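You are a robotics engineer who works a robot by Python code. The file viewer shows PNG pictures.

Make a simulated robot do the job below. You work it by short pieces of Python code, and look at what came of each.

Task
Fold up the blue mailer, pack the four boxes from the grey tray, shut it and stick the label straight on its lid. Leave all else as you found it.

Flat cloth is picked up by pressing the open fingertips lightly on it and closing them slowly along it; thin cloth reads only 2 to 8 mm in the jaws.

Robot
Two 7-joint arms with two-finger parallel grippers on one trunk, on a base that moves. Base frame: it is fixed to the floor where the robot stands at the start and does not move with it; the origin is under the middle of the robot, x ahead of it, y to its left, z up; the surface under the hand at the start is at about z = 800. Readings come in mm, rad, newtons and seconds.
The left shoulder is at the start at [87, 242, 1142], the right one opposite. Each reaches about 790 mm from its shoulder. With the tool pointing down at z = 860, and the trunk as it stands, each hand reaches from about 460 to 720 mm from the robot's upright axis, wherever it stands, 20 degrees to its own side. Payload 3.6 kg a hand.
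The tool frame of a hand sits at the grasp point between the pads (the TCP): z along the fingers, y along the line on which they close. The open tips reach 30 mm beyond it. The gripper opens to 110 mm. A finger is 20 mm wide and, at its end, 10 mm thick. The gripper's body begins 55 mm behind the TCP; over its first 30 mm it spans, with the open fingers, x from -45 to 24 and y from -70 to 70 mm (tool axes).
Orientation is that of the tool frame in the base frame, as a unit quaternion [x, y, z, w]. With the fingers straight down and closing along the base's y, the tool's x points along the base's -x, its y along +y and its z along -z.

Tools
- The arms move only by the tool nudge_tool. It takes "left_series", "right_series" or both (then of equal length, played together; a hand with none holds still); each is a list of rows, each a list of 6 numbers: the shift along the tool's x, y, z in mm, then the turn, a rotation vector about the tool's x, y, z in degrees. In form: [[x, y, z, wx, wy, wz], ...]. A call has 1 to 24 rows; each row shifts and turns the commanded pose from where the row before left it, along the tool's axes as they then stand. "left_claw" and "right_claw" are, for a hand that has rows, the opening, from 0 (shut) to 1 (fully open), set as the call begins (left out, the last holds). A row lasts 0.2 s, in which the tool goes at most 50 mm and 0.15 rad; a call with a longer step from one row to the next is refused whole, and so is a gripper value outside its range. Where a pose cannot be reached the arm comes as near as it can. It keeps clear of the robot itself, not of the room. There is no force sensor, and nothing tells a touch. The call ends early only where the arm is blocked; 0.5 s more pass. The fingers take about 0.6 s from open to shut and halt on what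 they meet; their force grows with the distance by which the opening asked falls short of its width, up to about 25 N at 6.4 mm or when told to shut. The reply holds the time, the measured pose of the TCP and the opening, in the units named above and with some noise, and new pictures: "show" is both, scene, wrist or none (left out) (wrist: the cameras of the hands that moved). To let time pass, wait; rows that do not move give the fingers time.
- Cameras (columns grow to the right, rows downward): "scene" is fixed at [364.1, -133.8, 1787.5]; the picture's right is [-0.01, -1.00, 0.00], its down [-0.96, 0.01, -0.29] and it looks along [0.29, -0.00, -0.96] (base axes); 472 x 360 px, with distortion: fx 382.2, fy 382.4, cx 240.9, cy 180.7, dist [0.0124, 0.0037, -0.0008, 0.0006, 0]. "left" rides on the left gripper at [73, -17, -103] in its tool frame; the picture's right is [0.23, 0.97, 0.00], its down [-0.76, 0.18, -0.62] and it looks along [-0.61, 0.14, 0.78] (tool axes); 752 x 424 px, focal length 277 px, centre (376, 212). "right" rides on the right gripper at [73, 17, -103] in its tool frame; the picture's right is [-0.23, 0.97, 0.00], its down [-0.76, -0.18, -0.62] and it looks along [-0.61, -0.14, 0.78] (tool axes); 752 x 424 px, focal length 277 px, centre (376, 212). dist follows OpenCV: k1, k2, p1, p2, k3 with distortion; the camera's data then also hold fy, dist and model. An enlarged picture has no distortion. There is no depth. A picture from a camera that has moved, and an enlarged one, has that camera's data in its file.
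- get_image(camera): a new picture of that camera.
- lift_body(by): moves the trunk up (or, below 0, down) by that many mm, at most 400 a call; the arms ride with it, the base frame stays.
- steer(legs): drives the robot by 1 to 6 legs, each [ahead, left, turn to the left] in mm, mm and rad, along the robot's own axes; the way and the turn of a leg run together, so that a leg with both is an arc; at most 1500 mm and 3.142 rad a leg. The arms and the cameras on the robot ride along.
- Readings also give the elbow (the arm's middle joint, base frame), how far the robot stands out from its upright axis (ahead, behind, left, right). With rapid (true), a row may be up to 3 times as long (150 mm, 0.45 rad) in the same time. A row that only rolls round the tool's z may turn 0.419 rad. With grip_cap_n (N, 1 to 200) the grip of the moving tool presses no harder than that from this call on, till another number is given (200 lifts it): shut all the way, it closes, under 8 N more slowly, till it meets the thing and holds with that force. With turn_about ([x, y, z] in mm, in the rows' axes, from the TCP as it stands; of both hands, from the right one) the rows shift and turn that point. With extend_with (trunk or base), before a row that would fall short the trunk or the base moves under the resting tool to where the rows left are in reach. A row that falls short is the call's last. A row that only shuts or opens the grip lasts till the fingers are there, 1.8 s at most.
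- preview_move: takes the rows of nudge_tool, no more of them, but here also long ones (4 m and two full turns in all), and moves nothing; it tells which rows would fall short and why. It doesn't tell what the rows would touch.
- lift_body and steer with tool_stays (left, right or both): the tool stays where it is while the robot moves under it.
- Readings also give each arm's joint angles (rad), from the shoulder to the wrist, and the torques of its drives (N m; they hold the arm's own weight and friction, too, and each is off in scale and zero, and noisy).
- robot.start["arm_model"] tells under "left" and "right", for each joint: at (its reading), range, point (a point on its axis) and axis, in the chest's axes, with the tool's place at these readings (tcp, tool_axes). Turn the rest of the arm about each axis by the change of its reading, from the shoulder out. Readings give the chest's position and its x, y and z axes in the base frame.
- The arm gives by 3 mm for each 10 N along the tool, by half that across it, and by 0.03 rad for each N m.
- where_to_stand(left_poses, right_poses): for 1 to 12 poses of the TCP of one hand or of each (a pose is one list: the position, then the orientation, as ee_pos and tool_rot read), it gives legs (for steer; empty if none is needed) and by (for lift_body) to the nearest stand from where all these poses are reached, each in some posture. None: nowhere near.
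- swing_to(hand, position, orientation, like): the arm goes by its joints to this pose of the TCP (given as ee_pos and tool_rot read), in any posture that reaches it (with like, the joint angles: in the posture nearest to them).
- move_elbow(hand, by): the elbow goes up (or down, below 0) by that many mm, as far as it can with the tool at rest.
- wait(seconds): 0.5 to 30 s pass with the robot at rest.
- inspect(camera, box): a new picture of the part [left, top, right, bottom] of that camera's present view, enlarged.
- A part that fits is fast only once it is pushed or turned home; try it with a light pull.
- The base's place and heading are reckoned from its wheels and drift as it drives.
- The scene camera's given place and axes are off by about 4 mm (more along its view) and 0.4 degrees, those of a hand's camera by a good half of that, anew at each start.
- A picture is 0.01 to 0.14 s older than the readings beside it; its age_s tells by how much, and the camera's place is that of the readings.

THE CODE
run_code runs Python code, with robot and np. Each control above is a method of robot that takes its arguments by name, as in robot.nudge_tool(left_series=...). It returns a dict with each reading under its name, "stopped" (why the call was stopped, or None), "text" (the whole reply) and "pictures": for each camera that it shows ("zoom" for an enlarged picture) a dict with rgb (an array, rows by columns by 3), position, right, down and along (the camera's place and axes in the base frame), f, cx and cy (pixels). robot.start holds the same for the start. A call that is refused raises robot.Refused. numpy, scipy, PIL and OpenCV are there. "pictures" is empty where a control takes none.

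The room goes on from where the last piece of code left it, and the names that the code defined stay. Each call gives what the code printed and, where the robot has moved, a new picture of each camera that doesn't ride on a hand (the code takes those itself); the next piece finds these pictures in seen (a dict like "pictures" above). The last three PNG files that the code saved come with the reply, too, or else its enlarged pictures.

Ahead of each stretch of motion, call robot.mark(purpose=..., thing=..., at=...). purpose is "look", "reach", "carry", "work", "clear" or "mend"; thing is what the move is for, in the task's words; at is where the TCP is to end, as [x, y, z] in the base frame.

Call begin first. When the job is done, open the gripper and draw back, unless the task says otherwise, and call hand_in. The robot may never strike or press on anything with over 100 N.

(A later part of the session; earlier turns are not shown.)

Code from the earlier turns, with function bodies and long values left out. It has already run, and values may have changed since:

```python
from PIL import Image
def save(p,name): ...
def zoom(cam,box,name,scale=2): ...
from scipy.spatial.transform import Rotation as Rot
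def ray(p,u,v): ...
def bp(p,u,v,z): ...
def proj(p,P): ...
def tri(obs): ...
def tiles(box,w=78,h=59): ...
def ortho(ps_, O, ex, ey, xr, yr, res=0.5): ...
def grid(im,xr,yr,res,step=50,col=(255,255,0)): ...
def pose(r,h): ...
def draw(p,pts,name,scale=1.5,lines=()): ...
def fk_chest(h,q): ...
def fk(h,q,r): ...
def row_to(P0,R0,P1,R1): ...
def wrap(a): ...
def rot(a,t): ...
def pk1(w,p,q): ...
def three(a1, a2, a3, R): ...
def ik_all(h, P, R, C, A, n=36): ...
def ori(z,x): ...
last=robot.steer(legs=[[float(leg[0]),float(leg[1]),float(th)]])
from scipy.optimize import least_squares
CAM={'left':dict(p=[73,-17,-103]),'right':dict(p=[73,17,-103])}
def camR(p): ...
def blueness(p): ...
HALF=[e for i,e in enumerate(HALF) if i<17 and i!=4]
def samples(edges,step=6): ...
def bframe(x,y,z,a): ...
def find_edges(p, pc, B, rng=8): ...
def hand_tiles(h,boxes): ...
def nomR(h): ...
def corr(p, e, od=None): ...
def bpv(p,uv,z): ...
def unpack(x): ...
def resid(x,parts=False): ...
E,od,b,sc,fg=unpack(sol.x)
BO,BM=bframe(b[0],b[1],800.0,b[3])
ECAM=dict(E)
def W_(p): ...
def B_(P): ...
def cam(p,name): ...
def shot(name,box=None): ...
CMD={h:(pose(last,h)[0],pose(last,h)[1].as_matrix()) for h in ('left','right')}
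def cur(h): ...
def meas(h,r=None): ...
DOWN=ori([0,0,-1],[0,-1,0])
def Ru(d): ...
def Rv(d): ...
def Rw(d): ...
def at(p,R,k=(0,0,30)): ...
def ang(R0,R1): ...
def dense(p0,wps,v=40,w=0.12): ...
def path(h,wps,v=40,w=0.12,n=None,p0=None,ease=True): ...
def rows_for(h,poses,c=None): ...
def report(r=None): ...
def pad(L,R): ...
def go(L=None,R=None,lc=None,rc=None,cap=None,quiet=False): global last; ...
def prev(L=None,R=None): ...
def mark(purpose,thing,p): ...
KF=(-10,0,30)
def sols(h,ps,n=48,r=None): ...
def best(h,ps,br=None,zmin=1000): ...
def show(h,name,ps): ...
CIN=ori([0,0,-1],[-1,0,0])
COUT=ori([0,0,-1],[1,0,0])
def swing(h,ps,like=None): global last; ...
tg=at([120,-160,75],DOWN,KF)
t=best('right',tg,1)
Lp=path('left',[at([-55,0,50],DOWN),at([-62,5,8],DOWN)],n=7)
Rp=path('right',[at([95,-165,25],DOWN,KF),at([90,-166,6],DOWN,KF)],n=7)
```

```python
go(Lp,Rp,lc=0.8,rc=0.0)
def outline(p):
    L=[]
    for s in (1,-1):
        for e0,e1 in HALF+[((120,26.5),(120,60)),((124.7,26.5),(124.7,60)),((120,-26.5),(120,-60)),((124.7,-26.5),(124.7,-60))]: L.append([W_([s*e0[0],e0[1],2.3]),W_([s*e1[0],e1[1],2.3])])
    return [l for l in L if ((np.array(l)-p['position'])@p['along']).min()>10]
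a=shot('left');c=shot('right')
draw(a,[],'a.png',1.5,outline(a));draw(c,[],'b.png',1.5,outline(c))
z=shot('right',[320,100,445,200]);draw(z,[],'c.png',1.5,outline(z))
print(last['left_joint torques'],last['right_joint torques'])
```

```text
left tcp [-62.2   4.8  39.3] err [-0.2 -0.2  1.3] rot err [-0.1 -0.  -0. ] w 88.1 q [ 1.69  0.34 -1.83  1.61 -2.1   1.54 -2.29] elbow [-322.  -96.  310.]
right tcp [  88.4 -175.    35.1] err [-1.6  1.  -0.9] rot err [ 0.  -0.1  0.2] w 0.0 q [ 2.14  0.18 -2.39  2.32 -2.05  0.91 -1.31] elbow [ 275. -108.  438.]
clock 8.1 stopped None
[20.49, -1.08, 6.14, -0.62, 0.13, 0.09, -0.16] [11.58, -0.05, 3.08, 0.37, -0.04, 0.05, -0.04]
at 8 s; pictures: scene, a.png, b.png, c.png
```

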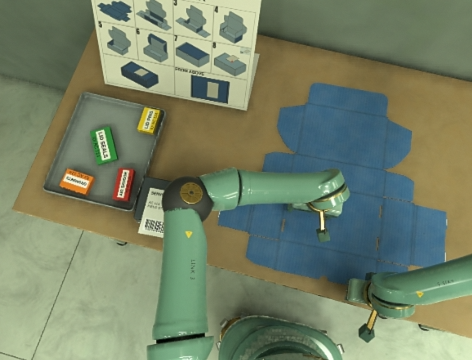

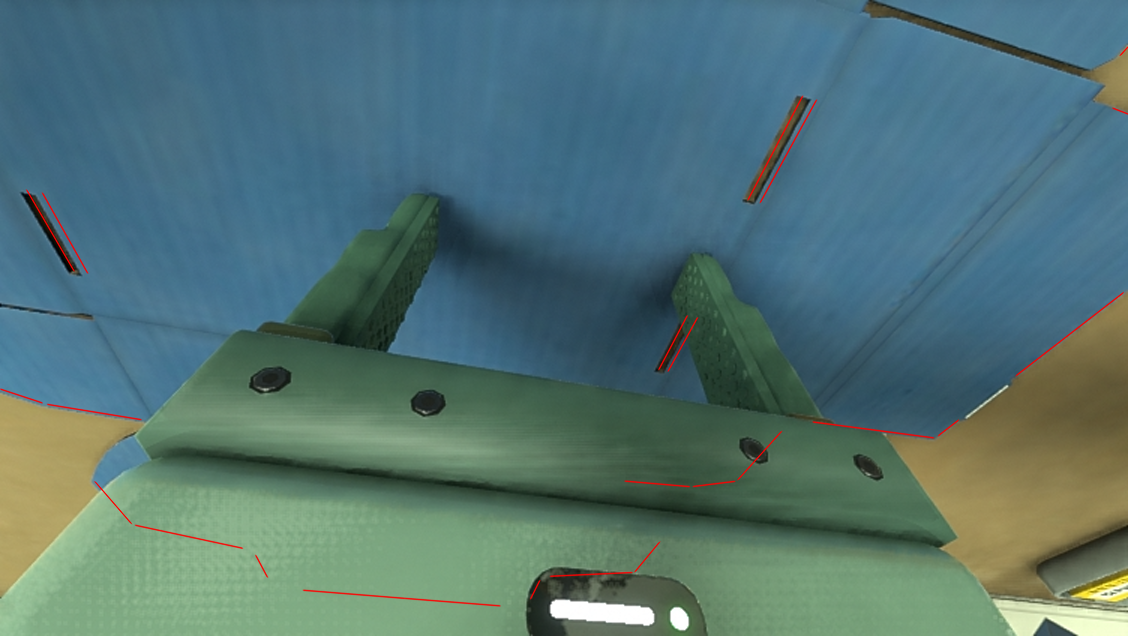

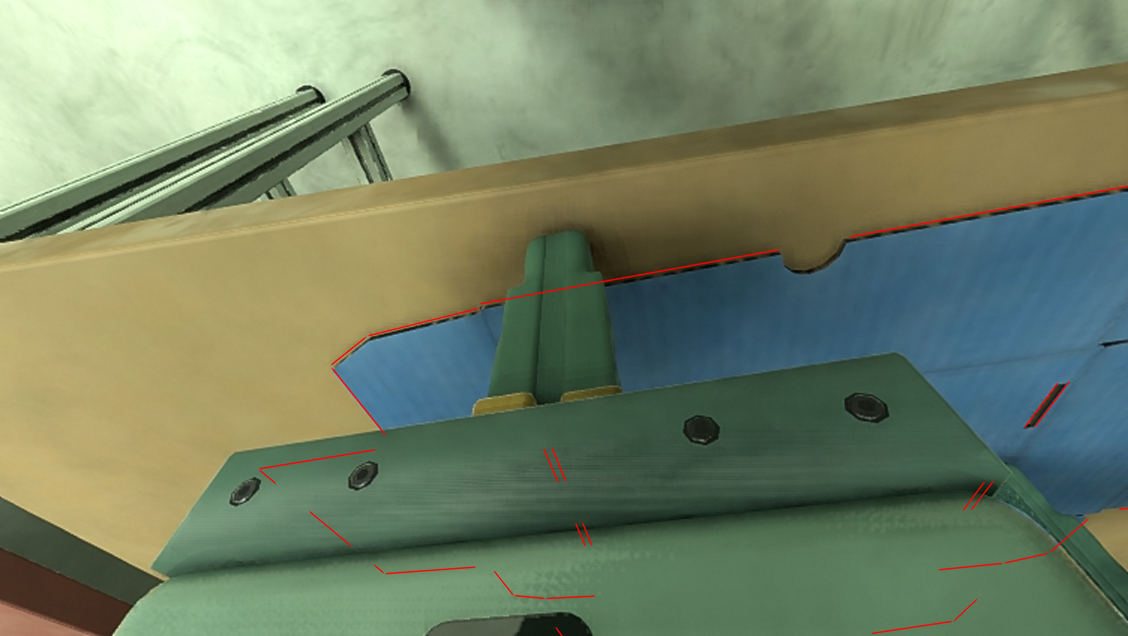

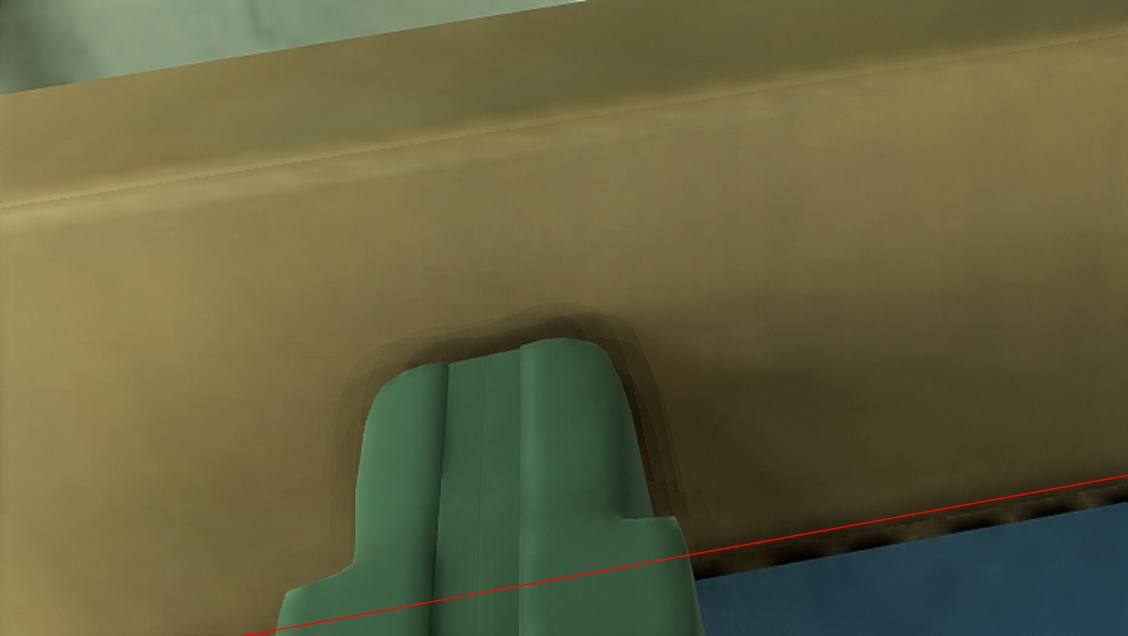

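```python
def cam_at(h,p,tool):
    # camera data for a tool pose given in the box frame
    Rn=nomR(h);e=ECAM[h];pos=np.array(CAM[h]['p'])+Rn@e[:3];Rc=Rn@Rot.from_rotvec(e[3:]).as_matrix()
    P=W_(tool[0]+tool[1]@pos);Rc=BM@tool[1]@Rc
    q=dict(p);q.update(position=P,right=Rc[:,0],down=Rc[:,1],along=Rc[:,2]);return q
def tool_from_cam(h,p):
    Rn=nomR(h);e=ECAM[h];pos=np.array(CAM[h]['p'])+Rn@e[:3];Rc=Rn@Rot.from_rotvec(e[3:]).as_matrix()
    R=BM.T@camR(p)@Rc.T;return B_(p['position'])-R@pos,R
SM=np.vstack([samples(HALF,4)])
def fit_tool(h,boxes,zt=2.3):
    obs=[]
    for bx in boxes:
        p=shot(h,bx);e=find_edges(p,p,(W_([0,0,zt]),BM),6)
        if len(e): obs.append((p,e))
    t0=cur(h)
    def f(x):
        tl=(t0[0]+x[:3],Rot.from_rotvec(x[3:]).as_matrix()@t0[1]);out=[]
        for p,e in obs:
            Q=(bpv(cam_at(h,p,tl),e[:,1:],800+zt)-BO)@BM;S=SM[e[:,0].astype(int)]
            out.append(((Q[:,:2]-S[:,:2]*sc)*S[:,2:]).sum(1)/0.7)
        return np.concatenate(out+[x[:3]/4,x[3:]/0.004])
    s=least_squares(f,np.zeros(6),loss='soft_l1',x_scale=[1,1,1,.003,.003,.003])
    print(h,'n',sum(len(e) for p,e in obs),'actual-cmd',s.x[:3].round(2),np.degrees(s.x[3:]).round(2),'med',np.median(np.abs(s.fun)).round(2),'sd',np.sqrt(np.diag(np.linalg.inv(s.jac.T@s.jac)))[:3].round(2))
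    tc=tool_from_cam(h,obs[0][0]);print('   camera says',(tc[0]-t0[0]).round(2),np.degrees(Rot.from_matrix(tc[1]@t0[1].T).as_rotvec()).round(2))
    return s.x
fit_tool('left',[[0,200,250,340],[520,0,752,150],[520,150,752,320]])
fit_tool('right',[[200,160,420,300],[400,110,600,230],[550,100,752,230],[600,280,752,380]])
for h in ('left','right'):
    P,R,_,_=fk(h,last[h+'_joint angles'],last);print('fk',(B_(P)-cur(h)[0]).round(1))
```

```text
left n 35 actual-cmd [-0.33 -1.27 -0.4 ] [-0.07  0.09 -0.16] med 0.12 sd [1.65 0.36 0.41]
   camera says [ 0.83 -0.72  0.96] [-0.2   0.06 -0.12]
right n 66 actual-cmd [-2.43 -1.26 -0.92] [ 0.02 -0.1   0.14] med 0.09 sd [2.27 1.7  2.37]
   camera says [-1.76  1.37 -0.95] [-0.07 -0.15  0.24]
fk [0.2 0.3 1. ]
fk [-0.9  1.1 -0.5]
at 8 s; pictures: 101_zoom.png, 102_zoom.png, 103_zoom.png
```

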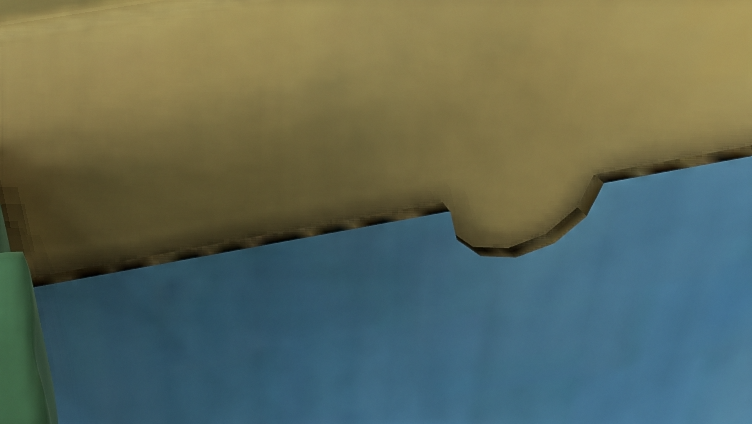

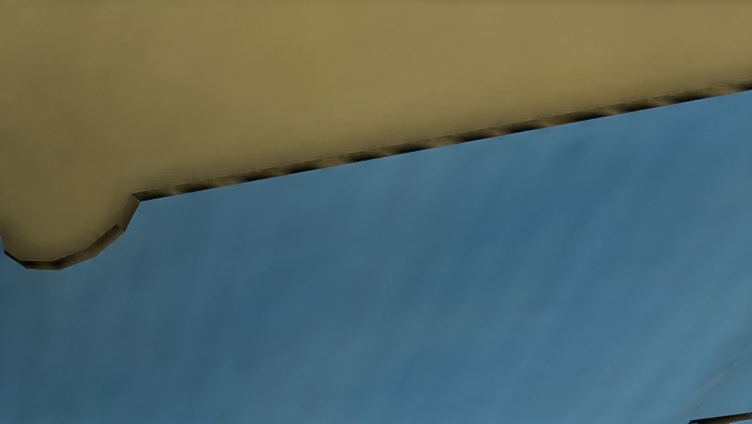

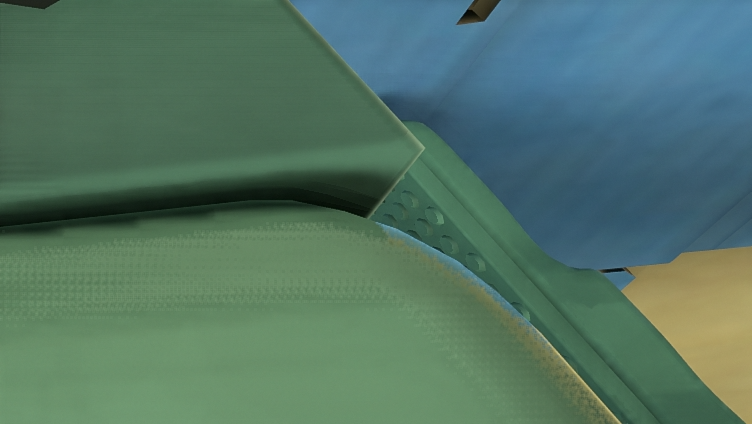

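```python
Lp=path('left',[at([-62,5,-3],DOWN)],n=3)
Rp=path('right',[at([90,-165,-1.5],DOWN,KF)],n=3)
mark('work','front wall of the blue mailer',Rp[-1])
go(Lp,Rp)
print(last['left_joint torques'],last['right_joint torques'])
fit_tool('left',[[0,200,250,340],[520,0,752,150],[520,150,752,320]])
fit_tool('right',[[200,160,420,300],[400,110,600,230],[550,100,752,230]])
z=shot('right',[320,120,445,220]);z=cam_at('right',z,cur('right'));draw(z,[],'c.png',1.5,outline(z))
z=shot('left',[220,100,345,200]);draw(z,[],'b.png',1.5)
```

```text
left tcp [-61.9   5.3  33. ] err [0.1 0.3 6. ] rot err [ 0.1  0.  -0.2] w 88.1 q [ 1.66  0.33 -1.84  1.59 -2.11  1.52 -2.29] elbow [-319.  -97.  309.]
right tcp [  87.6 -175.3   29.7] err [-2.4 -0.3  1.2] rot err [ 0.1 -0.1  0.2] w 0.0 q [ 2.07  0.21 -2.37  2.3  -2.1   0.97 -1.34] elbow [ 285. -102.  421.]
clock 9.0 stopped None
[13.31, -2.27, 2.1, 0.85, 0.77, 0.06, -0.2] [10.83, 0.08, 2.55, 0.59, 0.04, -0.04, -0.05]
left n 30 actual-cmd [-0.28 -0.73  4.99] [ 0.02  0.08 -0.04] med 0.09 sd [1.58 0.69 0.47]
   camera says [ 1.78 -0.99  5.28] [ 0.06  0.02 -0.05]
right n 61 actual-cmd [-1.83 -0.99  0.09] [ 0.03 -0.11  0.12] med 0.1 sd [2.28 1.7  2.27]
   camera says [-0.95 -0.31  1.5 ] [ 0.06 -0.08  0.3 ]
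at 9 s; pictures: scene, c.png, b.png
```

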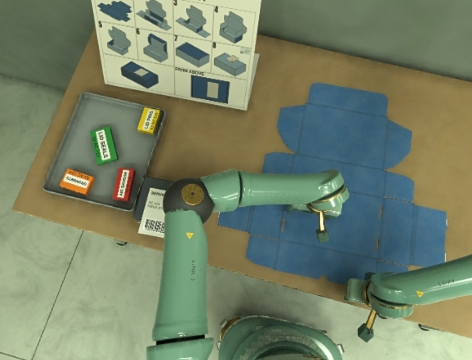

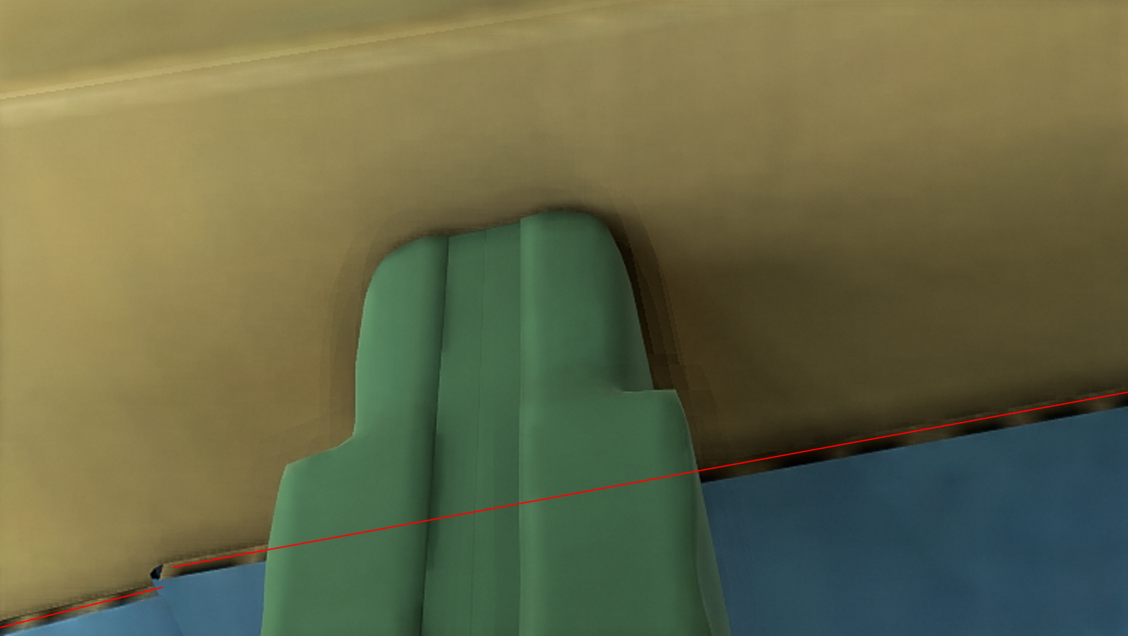

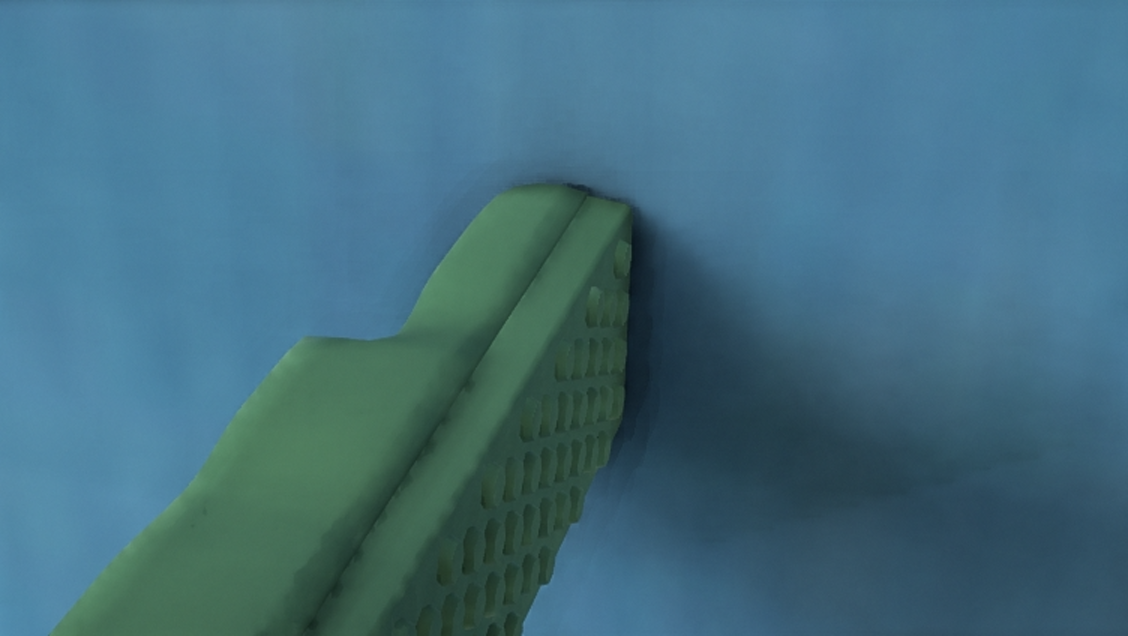

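```python
OFFR=np.array([0,1.6,0])
def fw(phi,L=76.1,nn=-2.3,u=90):
    f=np.radians(phi);t=np.array([0,-np.cos(f),np.sin(f)]);n=np.array([0,np.sin(f),np.cos(f)])
    return np.array([u,-81.7,2.0])+L*t+nn*n+OFFR
Rp=[at([90,v,-2.3],DOWN,KF) for v in (-162,-159,-157,-156,-156)]+[at(fw(p),DOWN,KF) for p in (0,2,5,9,14,19,22)]
mark('work','front wall of the blue mailer',Rp[-1])
go(None,Rp)
c=shot('right');draw(c,[],'a.png',1.5,outline(c))
z=shot('right',[320,120,445,220]);draw(z,[],'c.png',1.5)
a=shot('left');draw(a,[],'b.png',1.5,outline(a))
print(last['left_joint torques'],last['right_joint torques'])
```

```text
left tcp [-61.9   5.3  33. ] err [0.1 0.3 6. ] rot err [ 0.1  0.  -0.1] w 88.1 q [ 1.67  0.33 -1.84  1.6  -2.11  1.52 -2.29] elbow [-319.  -97.  309.]
right tcp [  88.8 -161.5   57.3] err [-1.2  0.1 -1.1] rot err [ 0.1 -0.1  0.2] w 0.0 q [ 2.16  0.25 -2.33  2.3  -1.96  0.98 -1.46] elbow [ 298. -112.  446.]
clock 12.1 stopped None
[13.52, -2.17, 3.36, 0.75, 0.31, -0.2, -0.16] [11.54, -0.2, 3.33, -0.04, -0.07, 0.05, -0.01]
at 12 s; pictures: scene, a.png, c.png, b.png
```

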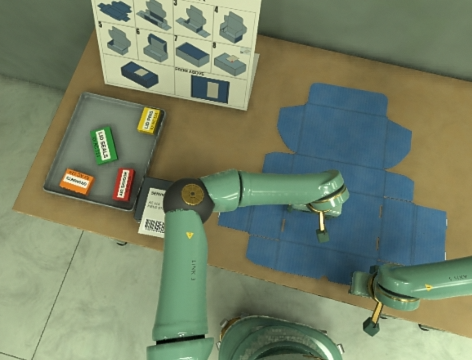

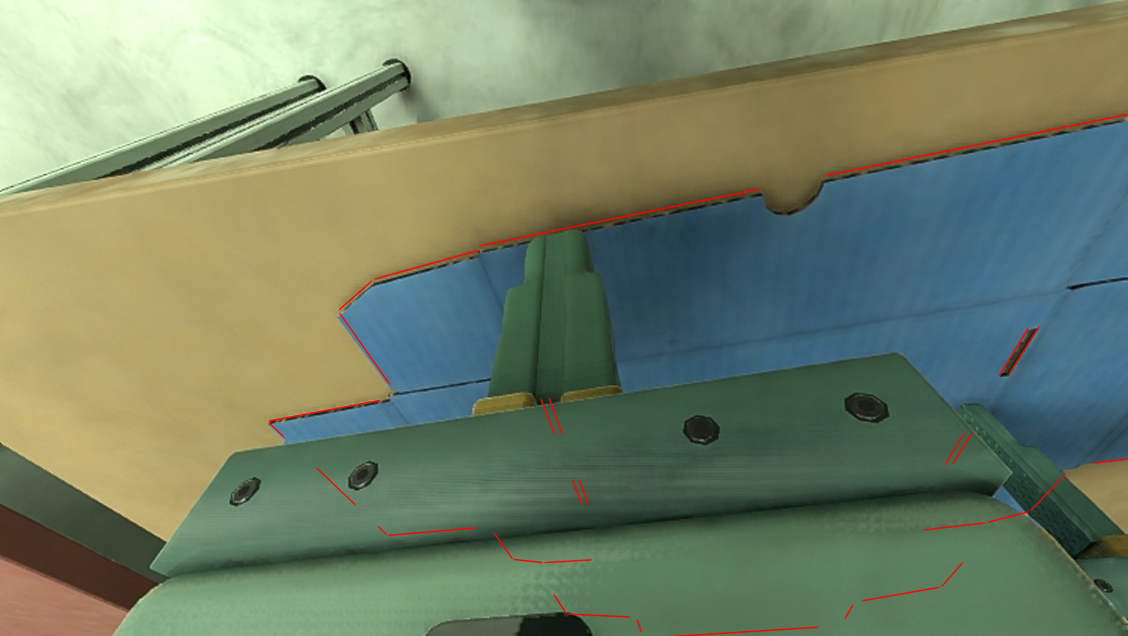

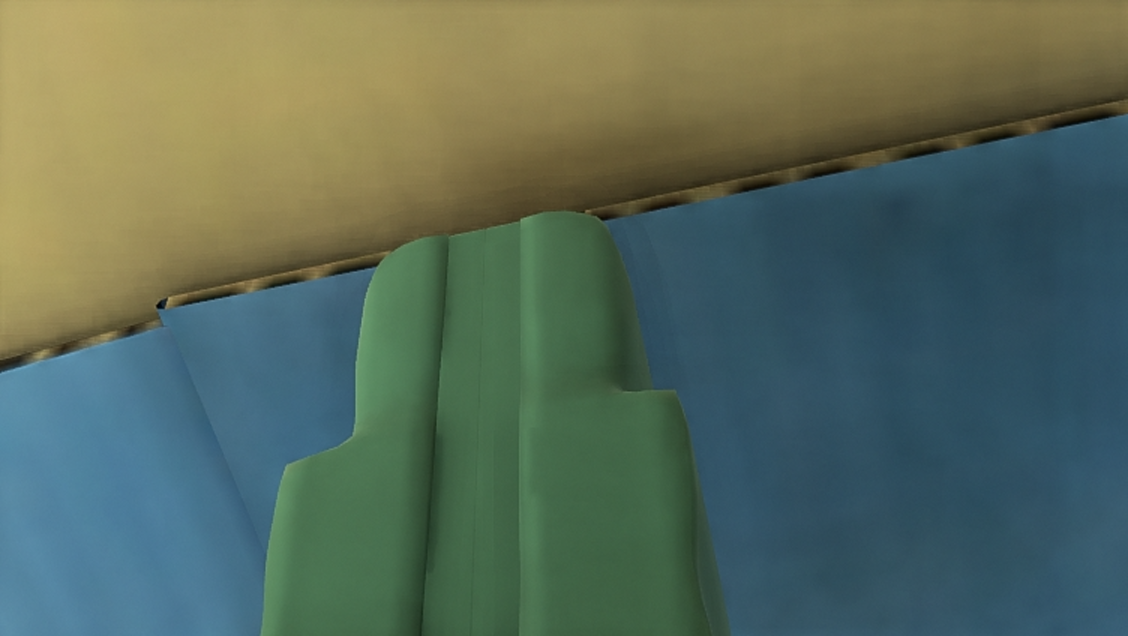

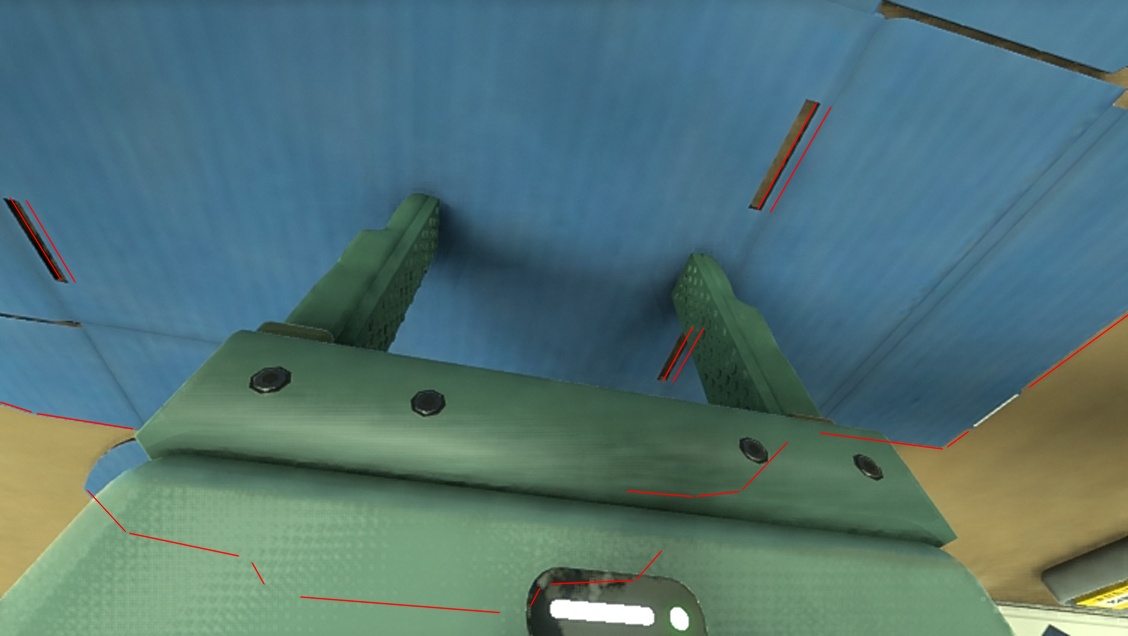

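```python
RT=Ru(1.5)@CIN;KP=(0,-55,30)
Rp=path('right',[at([105,-163,22],Rw(15)@RT,KP),at([105,-162,5],RT,KP)],w=0.14)
Rp+=[at([105,-161.5,-1],RT,KP),at([105,-161.5,-2.3],RT,KP)]
print(len(Rp),[round(float(p[0][2]-30),1) for p in Rp])
Lp=path('left',[at([-62,5,-5.5],DOWN)],n=2)
prev(Lp,Rp)
mark('mend','front wall of the blue mailer',Rp[-1])
go(Lp,Rp,rc=1.0)
c=shot('right');draw(c,[],'a.png',1.5,outline(c))
z=shot('right',[205,140,330,240]);draw(z,[],'c.png',1.5)
z=shot('right',[440,100,565,200]);draw(z,[],'b.png',1.5)
print(last['left_joint torques'],last['right_joint torques'])
```

```text
15 [28.4, 28.3, 28.1, 27.9, 27.6, 27.1, 26.5, 25.8, 25.0, 24.0, 21.4, 11.7, 6.4, 0.4, -0.9]
preview: every row is in reach
left tcp [-61.9   5.3  33. ] err [0.1 0.3 8.5] rot err [ 0.1  0.  -0.1] w 88.1 q [ 1.67  0.33 -1.84  1.59 -2.11  1.52 -2.29] elbow [-319.  -97.  309.]
right tcp [ 105.  -106.7   30.1] err [0.  0.6 1. ] rot err [-0.2 -0.  -0. ] w 109.3 q [ 1.94  0.43 -2.21  2.13 -2.09  1.19 -0.19] elbow [ 345. -111.  380.]
clock 15.3 stopped None
[10.7, -1.6, 2.09, 0.94, 0.49, -0.35, -0.16] [9.96, -1.2, 3.17, -0.59, -0.08, -0.17, 0.13]
at 15 s; pictures: scene, a.png, c.png, b.png
```

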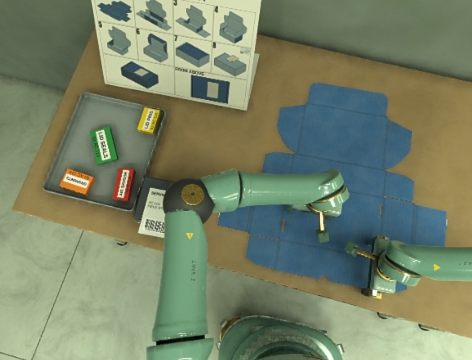

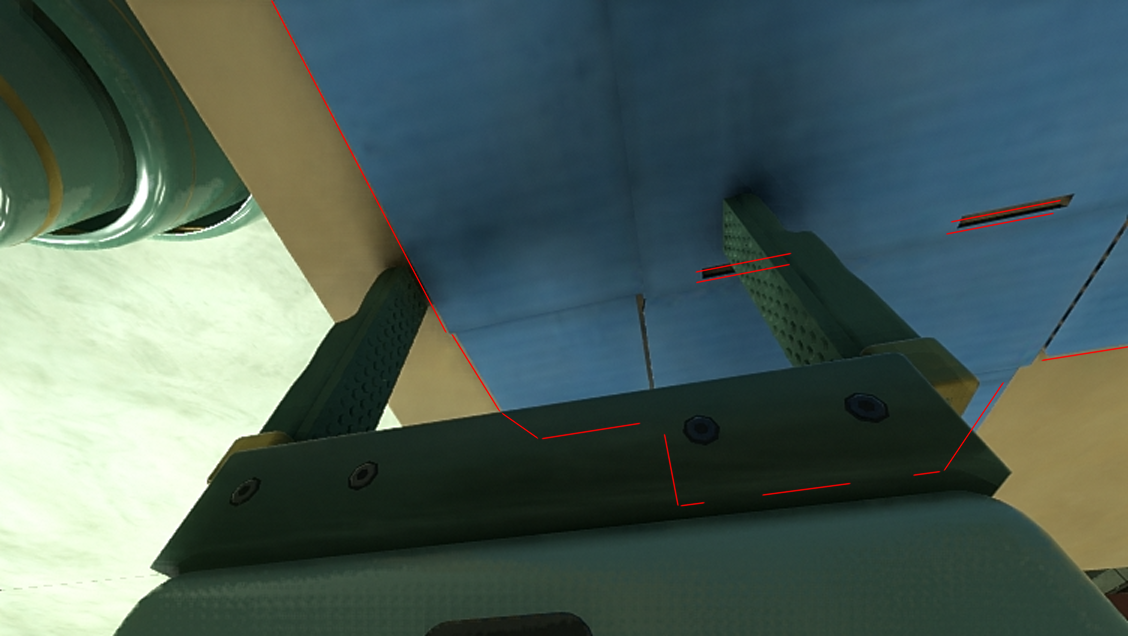

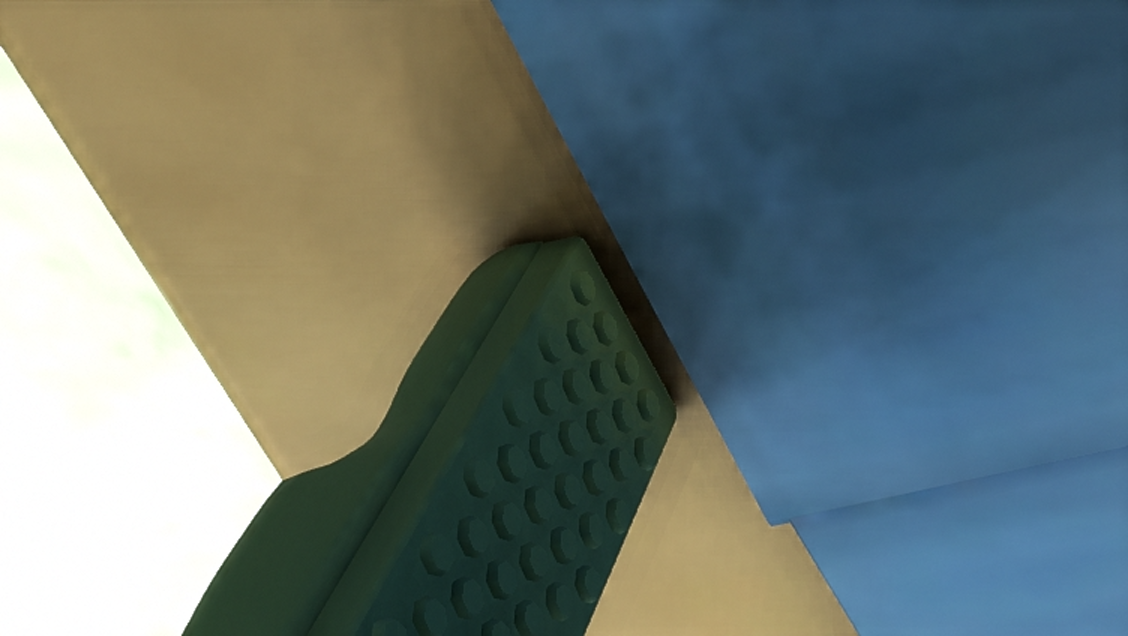

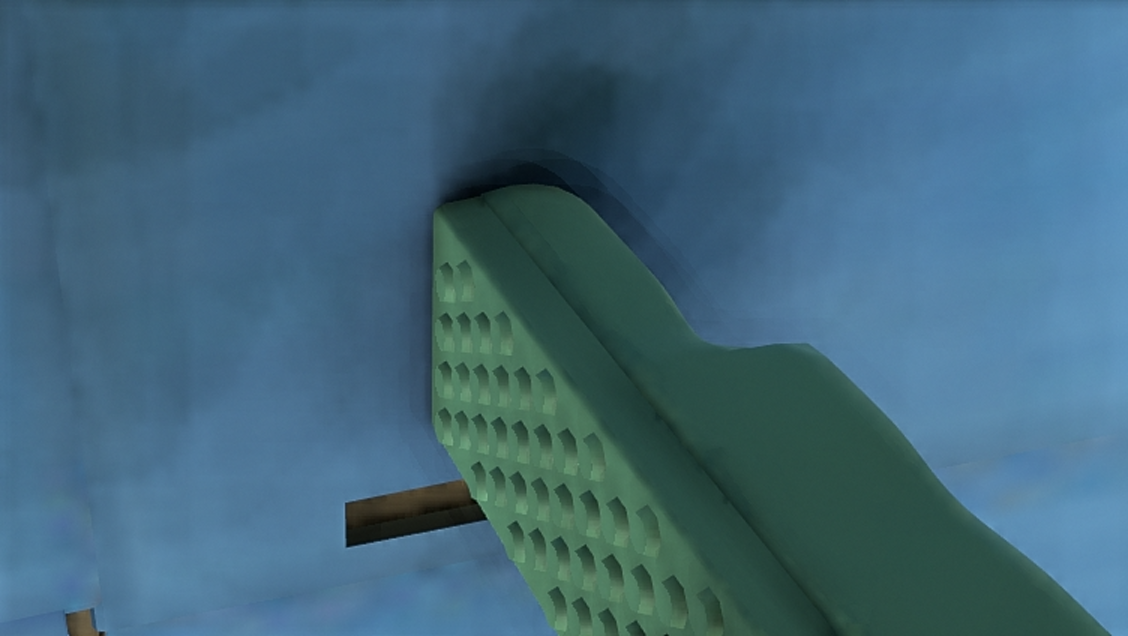

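```python
Rp=[at([105,-160,-2.0],RT,KP),at([105,-159,-1.8],RT,KP),at([105,-159,-1.8],RT,KP)]
mark('work','front wall of the blue mailer',Rp[-1])
go(None,Rp,rc=0.0,cap=3.5)
c=shot('right');draw(c,[],'a.png',1.5,outline(c))
z=shot('right',[205,140,330,240]);draw(z,[],'c.png',1.5)
print(last['left_joint torques'],last['right_joint torques']);print(last['text'][:200])
```

```text
left tcp [-61.9   5.3  33. ] err [0.1 0.3 8.5] rot err [ 0.2 -0.1 -0.1] w 88.1 q [ 1.67  0.33 -1.84  1.59 -2.11  1.52 -2.29] elbow [-319.  -97.  309.]
right tcp [ 104.6 -105.4   32.4] err [-0.4 -0.5  2.8] rot err [-0.  -0.   0.1] w 103.8 q [ 1.94  0.43 -2.21  2.13 -2.09  1.18 -0.2 ] elbow [ 347. -112.  381.]
clock 16.2 stopped None
[11.68, -1.9, 1.56, 0.37, 0.52, -0.1, -0.17] [11.32, 0.32, 2.97, -0.88, -0.26, 0.09, -0.06]
clock: 16.2
left_ee_pos: [579.8, -307.4, 833.0]
left_tool_rot: [0.1, 0.995, -0.001, 0.002]
left_gripper_width: 88.1
left_joint angles: [1.667, 0.326, -1.838, 1.593, -2.112, 1.518, -2.288]
left_joint t
at 17 s; pictures: scene, a.png, c.png
```

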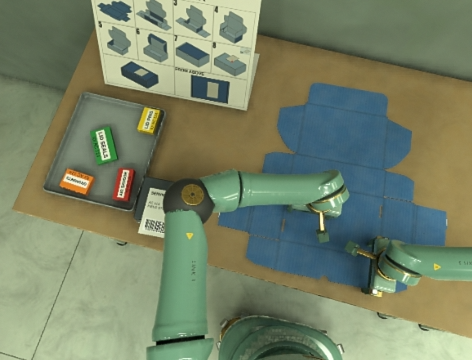

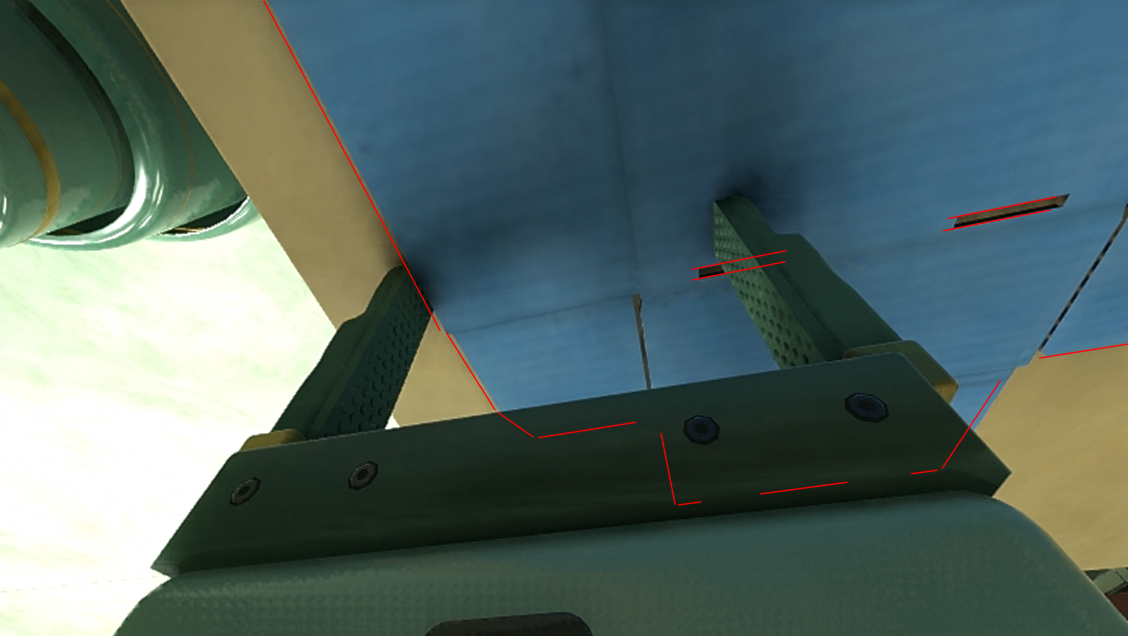

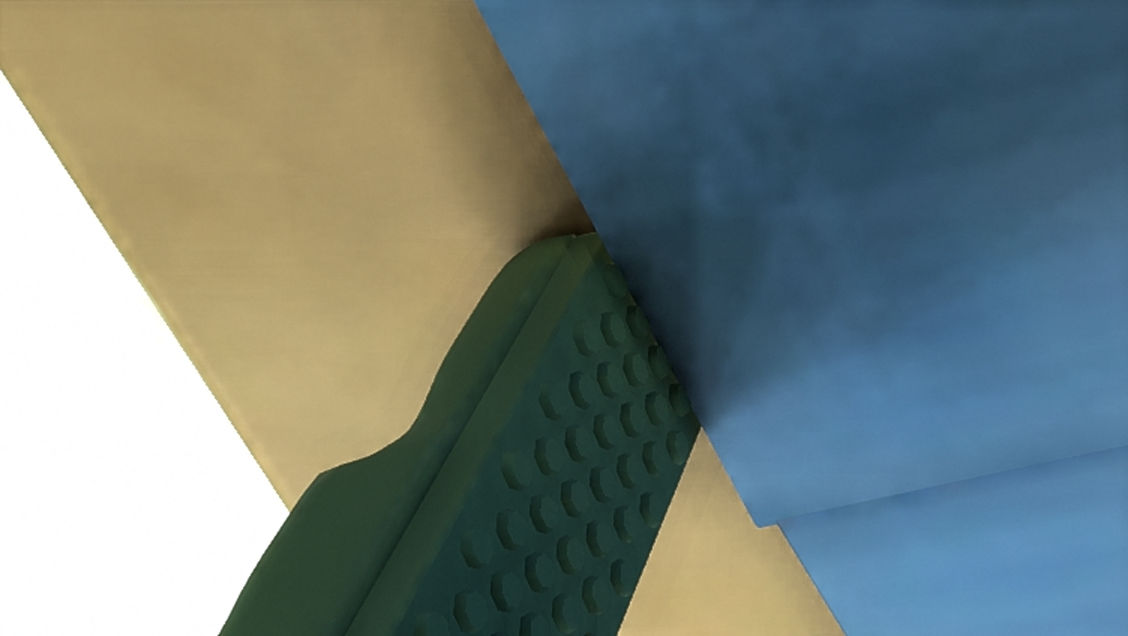

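```python
Rp=[at([105,-159,w],RT,KP) for w in (0,2,5,9,14,20,25)]
go(None,Rp)
c=shot('right');draw(c,[],'a.png',1.5,outline(c))
z=shot('right',[215,140,340,240]);draw(z,[],'c.png',1.5)
print(last['left_joint torques'],last['right_joint torques'])
```

```text
left tcp [-60.4   4.5  32.5] err [ 1.6 -0.5  8. ] rot err [0.1 0.1 0.1] w 88.1 q [ 1.67  0.33 -1.84  1.59 -2.11  1.52 -2.29] elbow [-319.  -97.  309.]
right tcp [ 105.4 -105.5   56.3] err [ 0.4 -0.7 -0.1] rot err [ 0.2 -0.1  0.1] w 86.3 q [ 2.    0.45 -2.18  2.16 -2.04  1.22 -0.23] elbow [ 352. -118.  397.]
clock 20.7 stopped None
[11.62, -1.63, 1.23, 0.57, 0.4, -0.02, -0.23] [12.96, -0.34, 4.19, 0.3, -0.12, 0.07, 0.02]
at 21 s; pictures: scene, a.png, c.png
```

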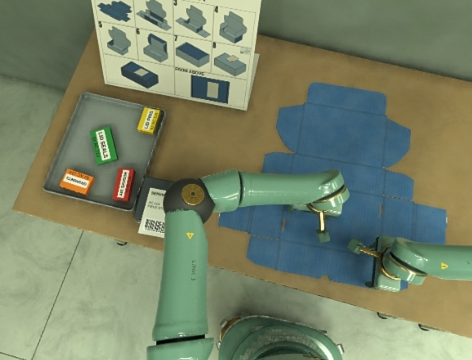

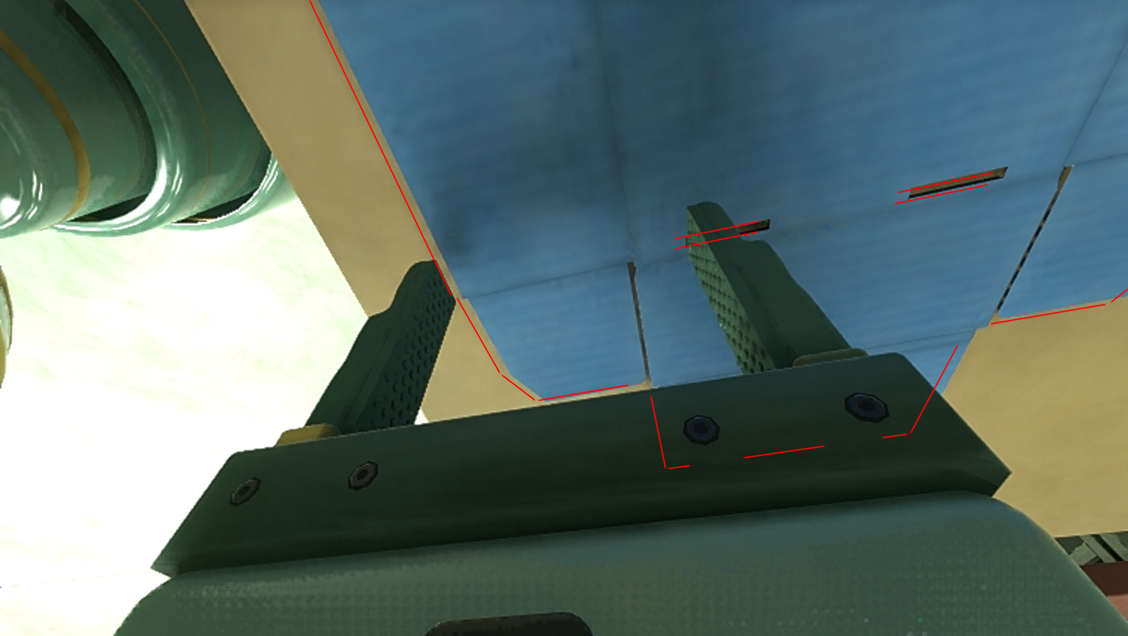

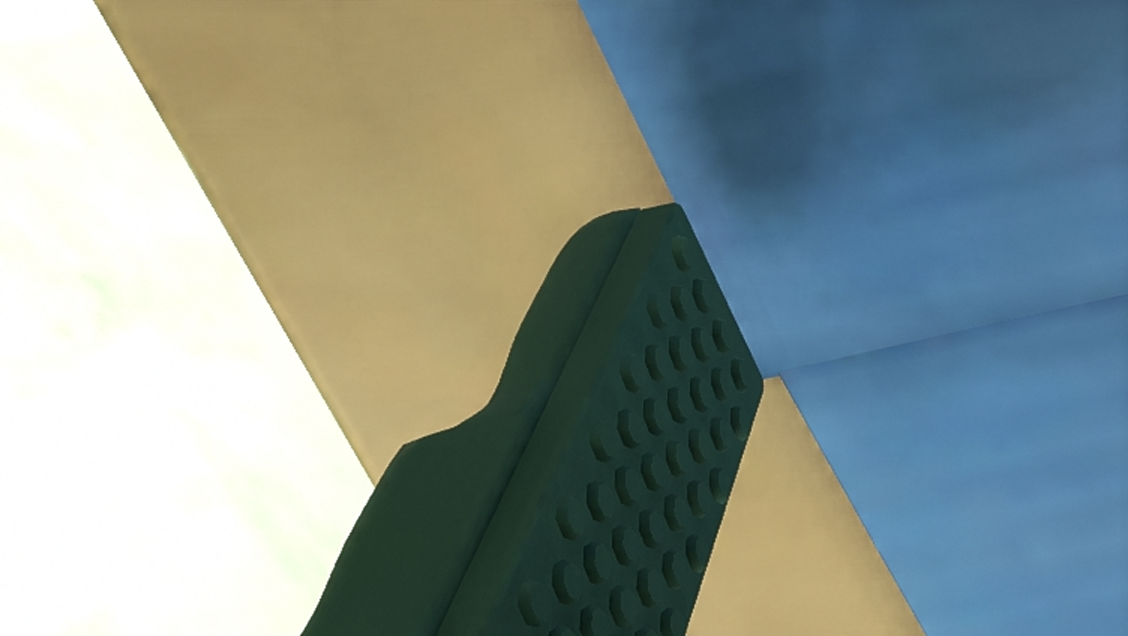

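```python
a2=shot('left');draw(a2,[],'a.png',1.5,outline(a2))
c=shot('right');draw(c,[],'b.png',1.5,outline(c))
def jaw(h):
    # opening from the picture is judged by eye; this prints where pad corners would be for some widths
    p=cam_at(h,shot(h),cur(h));P,R=cur(h)
    for g in (0,20,40,60,70,80,90,104,110): print(g,(proj(p,W_(P+R@np.array([9.7,-g/2-1.2,29.7])))*1.5).round())
jaw('right')
fit_tool('left',[[0,200,250,340],[520,0,752,150],[520,150,752,320]])
fit_tool('right',[[180,0,400,150],[280,170,480,290],[600,180,752,280]])
print(robot.get_image(camera='scene')['text'])
```

```text
0 [552. 235.]
20 [524. 241.]
40 [497. 246.]
60 [470. 252.]
70 [457. 254.]
80 [444. 257.]
90 [431. 260.]
104 [413. 264.]
110 [405. 265.]
left n 31 actual-cmd [ 1.76 -2.02  7.88] [ 0.08  0.17 -0.55] med 0.09 sd [2.38 0.42 0.54]
   camera says [ 0.01 -1.62  8.08] [ 0.15 -0.03 -0.01]
right n 32 actual-cmd [-3.5  -2.17  2.55] [ 0.04 -0.09 -0.36] med 0.21 sd [1.71 0.69 1.02]
   camera says [-1.15  0.43 -1.18] [0.14 0.01 0.19]
taken
at 26 s; pictures: a.png, b.png
```

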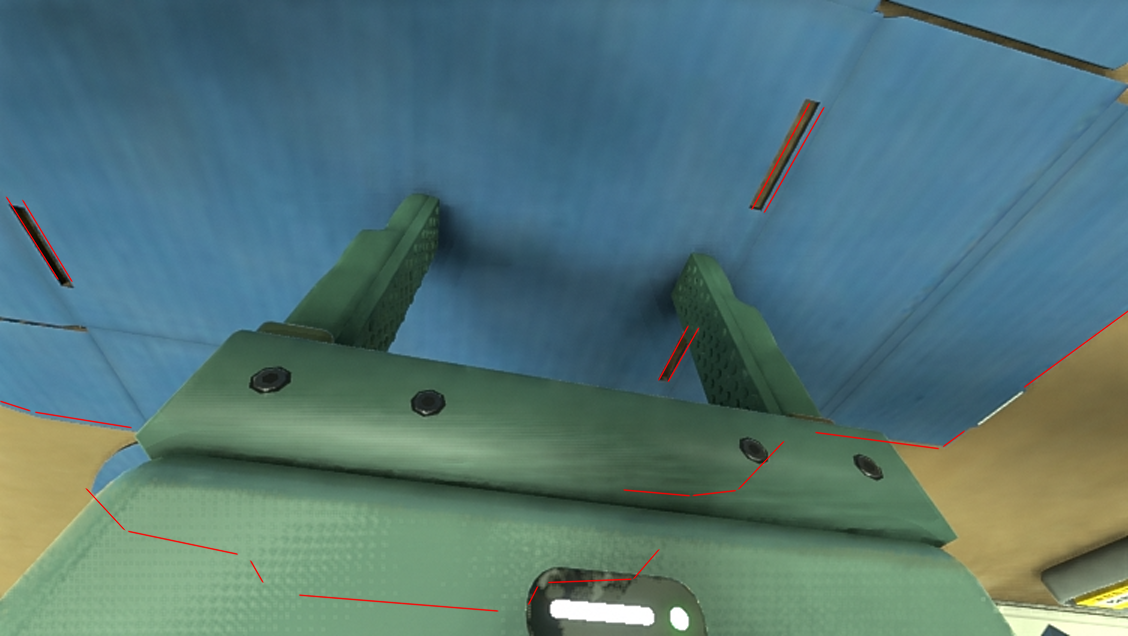

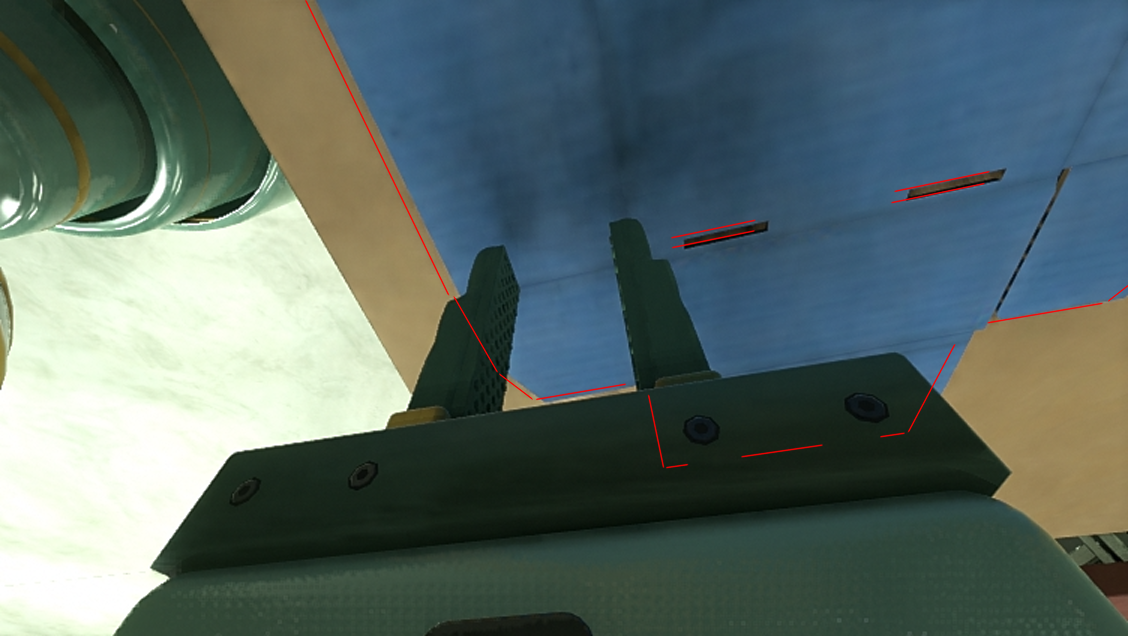

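```python
s=shot('scene',[200,240,420,330]);
im=ortho([s],BO,BM[:,0],BM[:,1],(-300,300),(-260,-120),0.6);Image.fromarray(grid(im,(-300,300),(-260,-120),0.6,20)).save('a.png')
c=shot('right')
print([B_(bp(c,u/1.5,v/1.5,800)).round() for u,v in ((186,0),(290,185),(412,395))])
for nm,p in (('pre',at([105,-185,15],Ru(30)@CIN,KP)),('low',at([105,-175,-20],Ru(30)@CIN,KP)),('under',at([105,-150,-18],Ru(30)@CIN,KP)),('45',at([105,-125,45],Ru(30)@CIN,KP)),('90',at([105,-84,45],CIN,KP))):
    show('right',nm,p)
Rp=path('right',[at([105,-185,15],Ru(30)@CIN,KP),at([105,-175,-20],Ru(30)@CIN,KP),at([105,-150,-18],Ru(30)@CIN,KP),at([105,-125,45],Ru(30)@CIN,KP)])
prev(None,Rp)
Rp=path('right',[at([90,-185,15],Ru(25)@CIN,KP),at([90,-175,-20],Ru(25)@CIN,KP),at([90,-150,-18],Ru(25)@CIN,KP),at([90,-125,45],Ru(25)@CIN,KP)])
prev(None,Rp)
```

```text
[array([   9., -194.,    0.]), array([  65., -198.,    0.]), array([ 184., -205.,    0.])]
pre                | m=-0.04 q=[ 2.3 -0.1 -2.5  2.6 -2.8  1.2  1. ] e=[ 180. -130.  490.]     | m=-0.04 q=[ 2.3 -0.1 -2.5  2.6  1.  -1.2 -1.5] e=[ 180. -130.  490.]    
low                | m=-0.00 q=[ 1.3  0.6 -1.9  2.5  2.9  2.2 -0.4] e=[ 380. -150.  220.]     | m=0.05 q=[ 2.1  0.1 -2.5  2.5  1.1 -1.5 -1.6] e=[ 240. -100.  410.]     
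under              | m=0.00 q=[ 2.1  0.1 -2.5  2.4 -2.9  1.4  0.7] e=[ 250. -100.  430.]      | m=0.11 q=[ 2.   0.2 -2.4  2.4  1.1 -1.5 -1.8] e=[ 280. -100.  400.]     
45                 | m=0.08 q=[ 2.4  0.1 -2.5  2.4 -2.6  1.1  0.6] e=[ 260. -130.  500.]      | m=0.08 q=[ 2.4  0.1 -2.5  2.4  1.2 -1.1 -1.9] e=[ 260. -130.  500.]     
90                 | m=0.64 q=[ 1.8  0.5 -1.9  1.9 -2.1  1.5 -0.7] e=[ 370. -120.  350.]      | m=0.35 q=[ 1.2  0.5 -1.2  1.9  2.  -2.3 -2.7] e=[ 360. -150.  210.]     
preview: right hand would fall short: row 5 (row 5: joint 4 at its end (1 is at the shoulder); short by 3.0 mm and 0.105 rad; another posture of the arm reaches the last pose; with extend_with the robot looks for a place from which the rows are in reach)
preview: every row is in reach
at 26 s; pictures: scene, a.png
```

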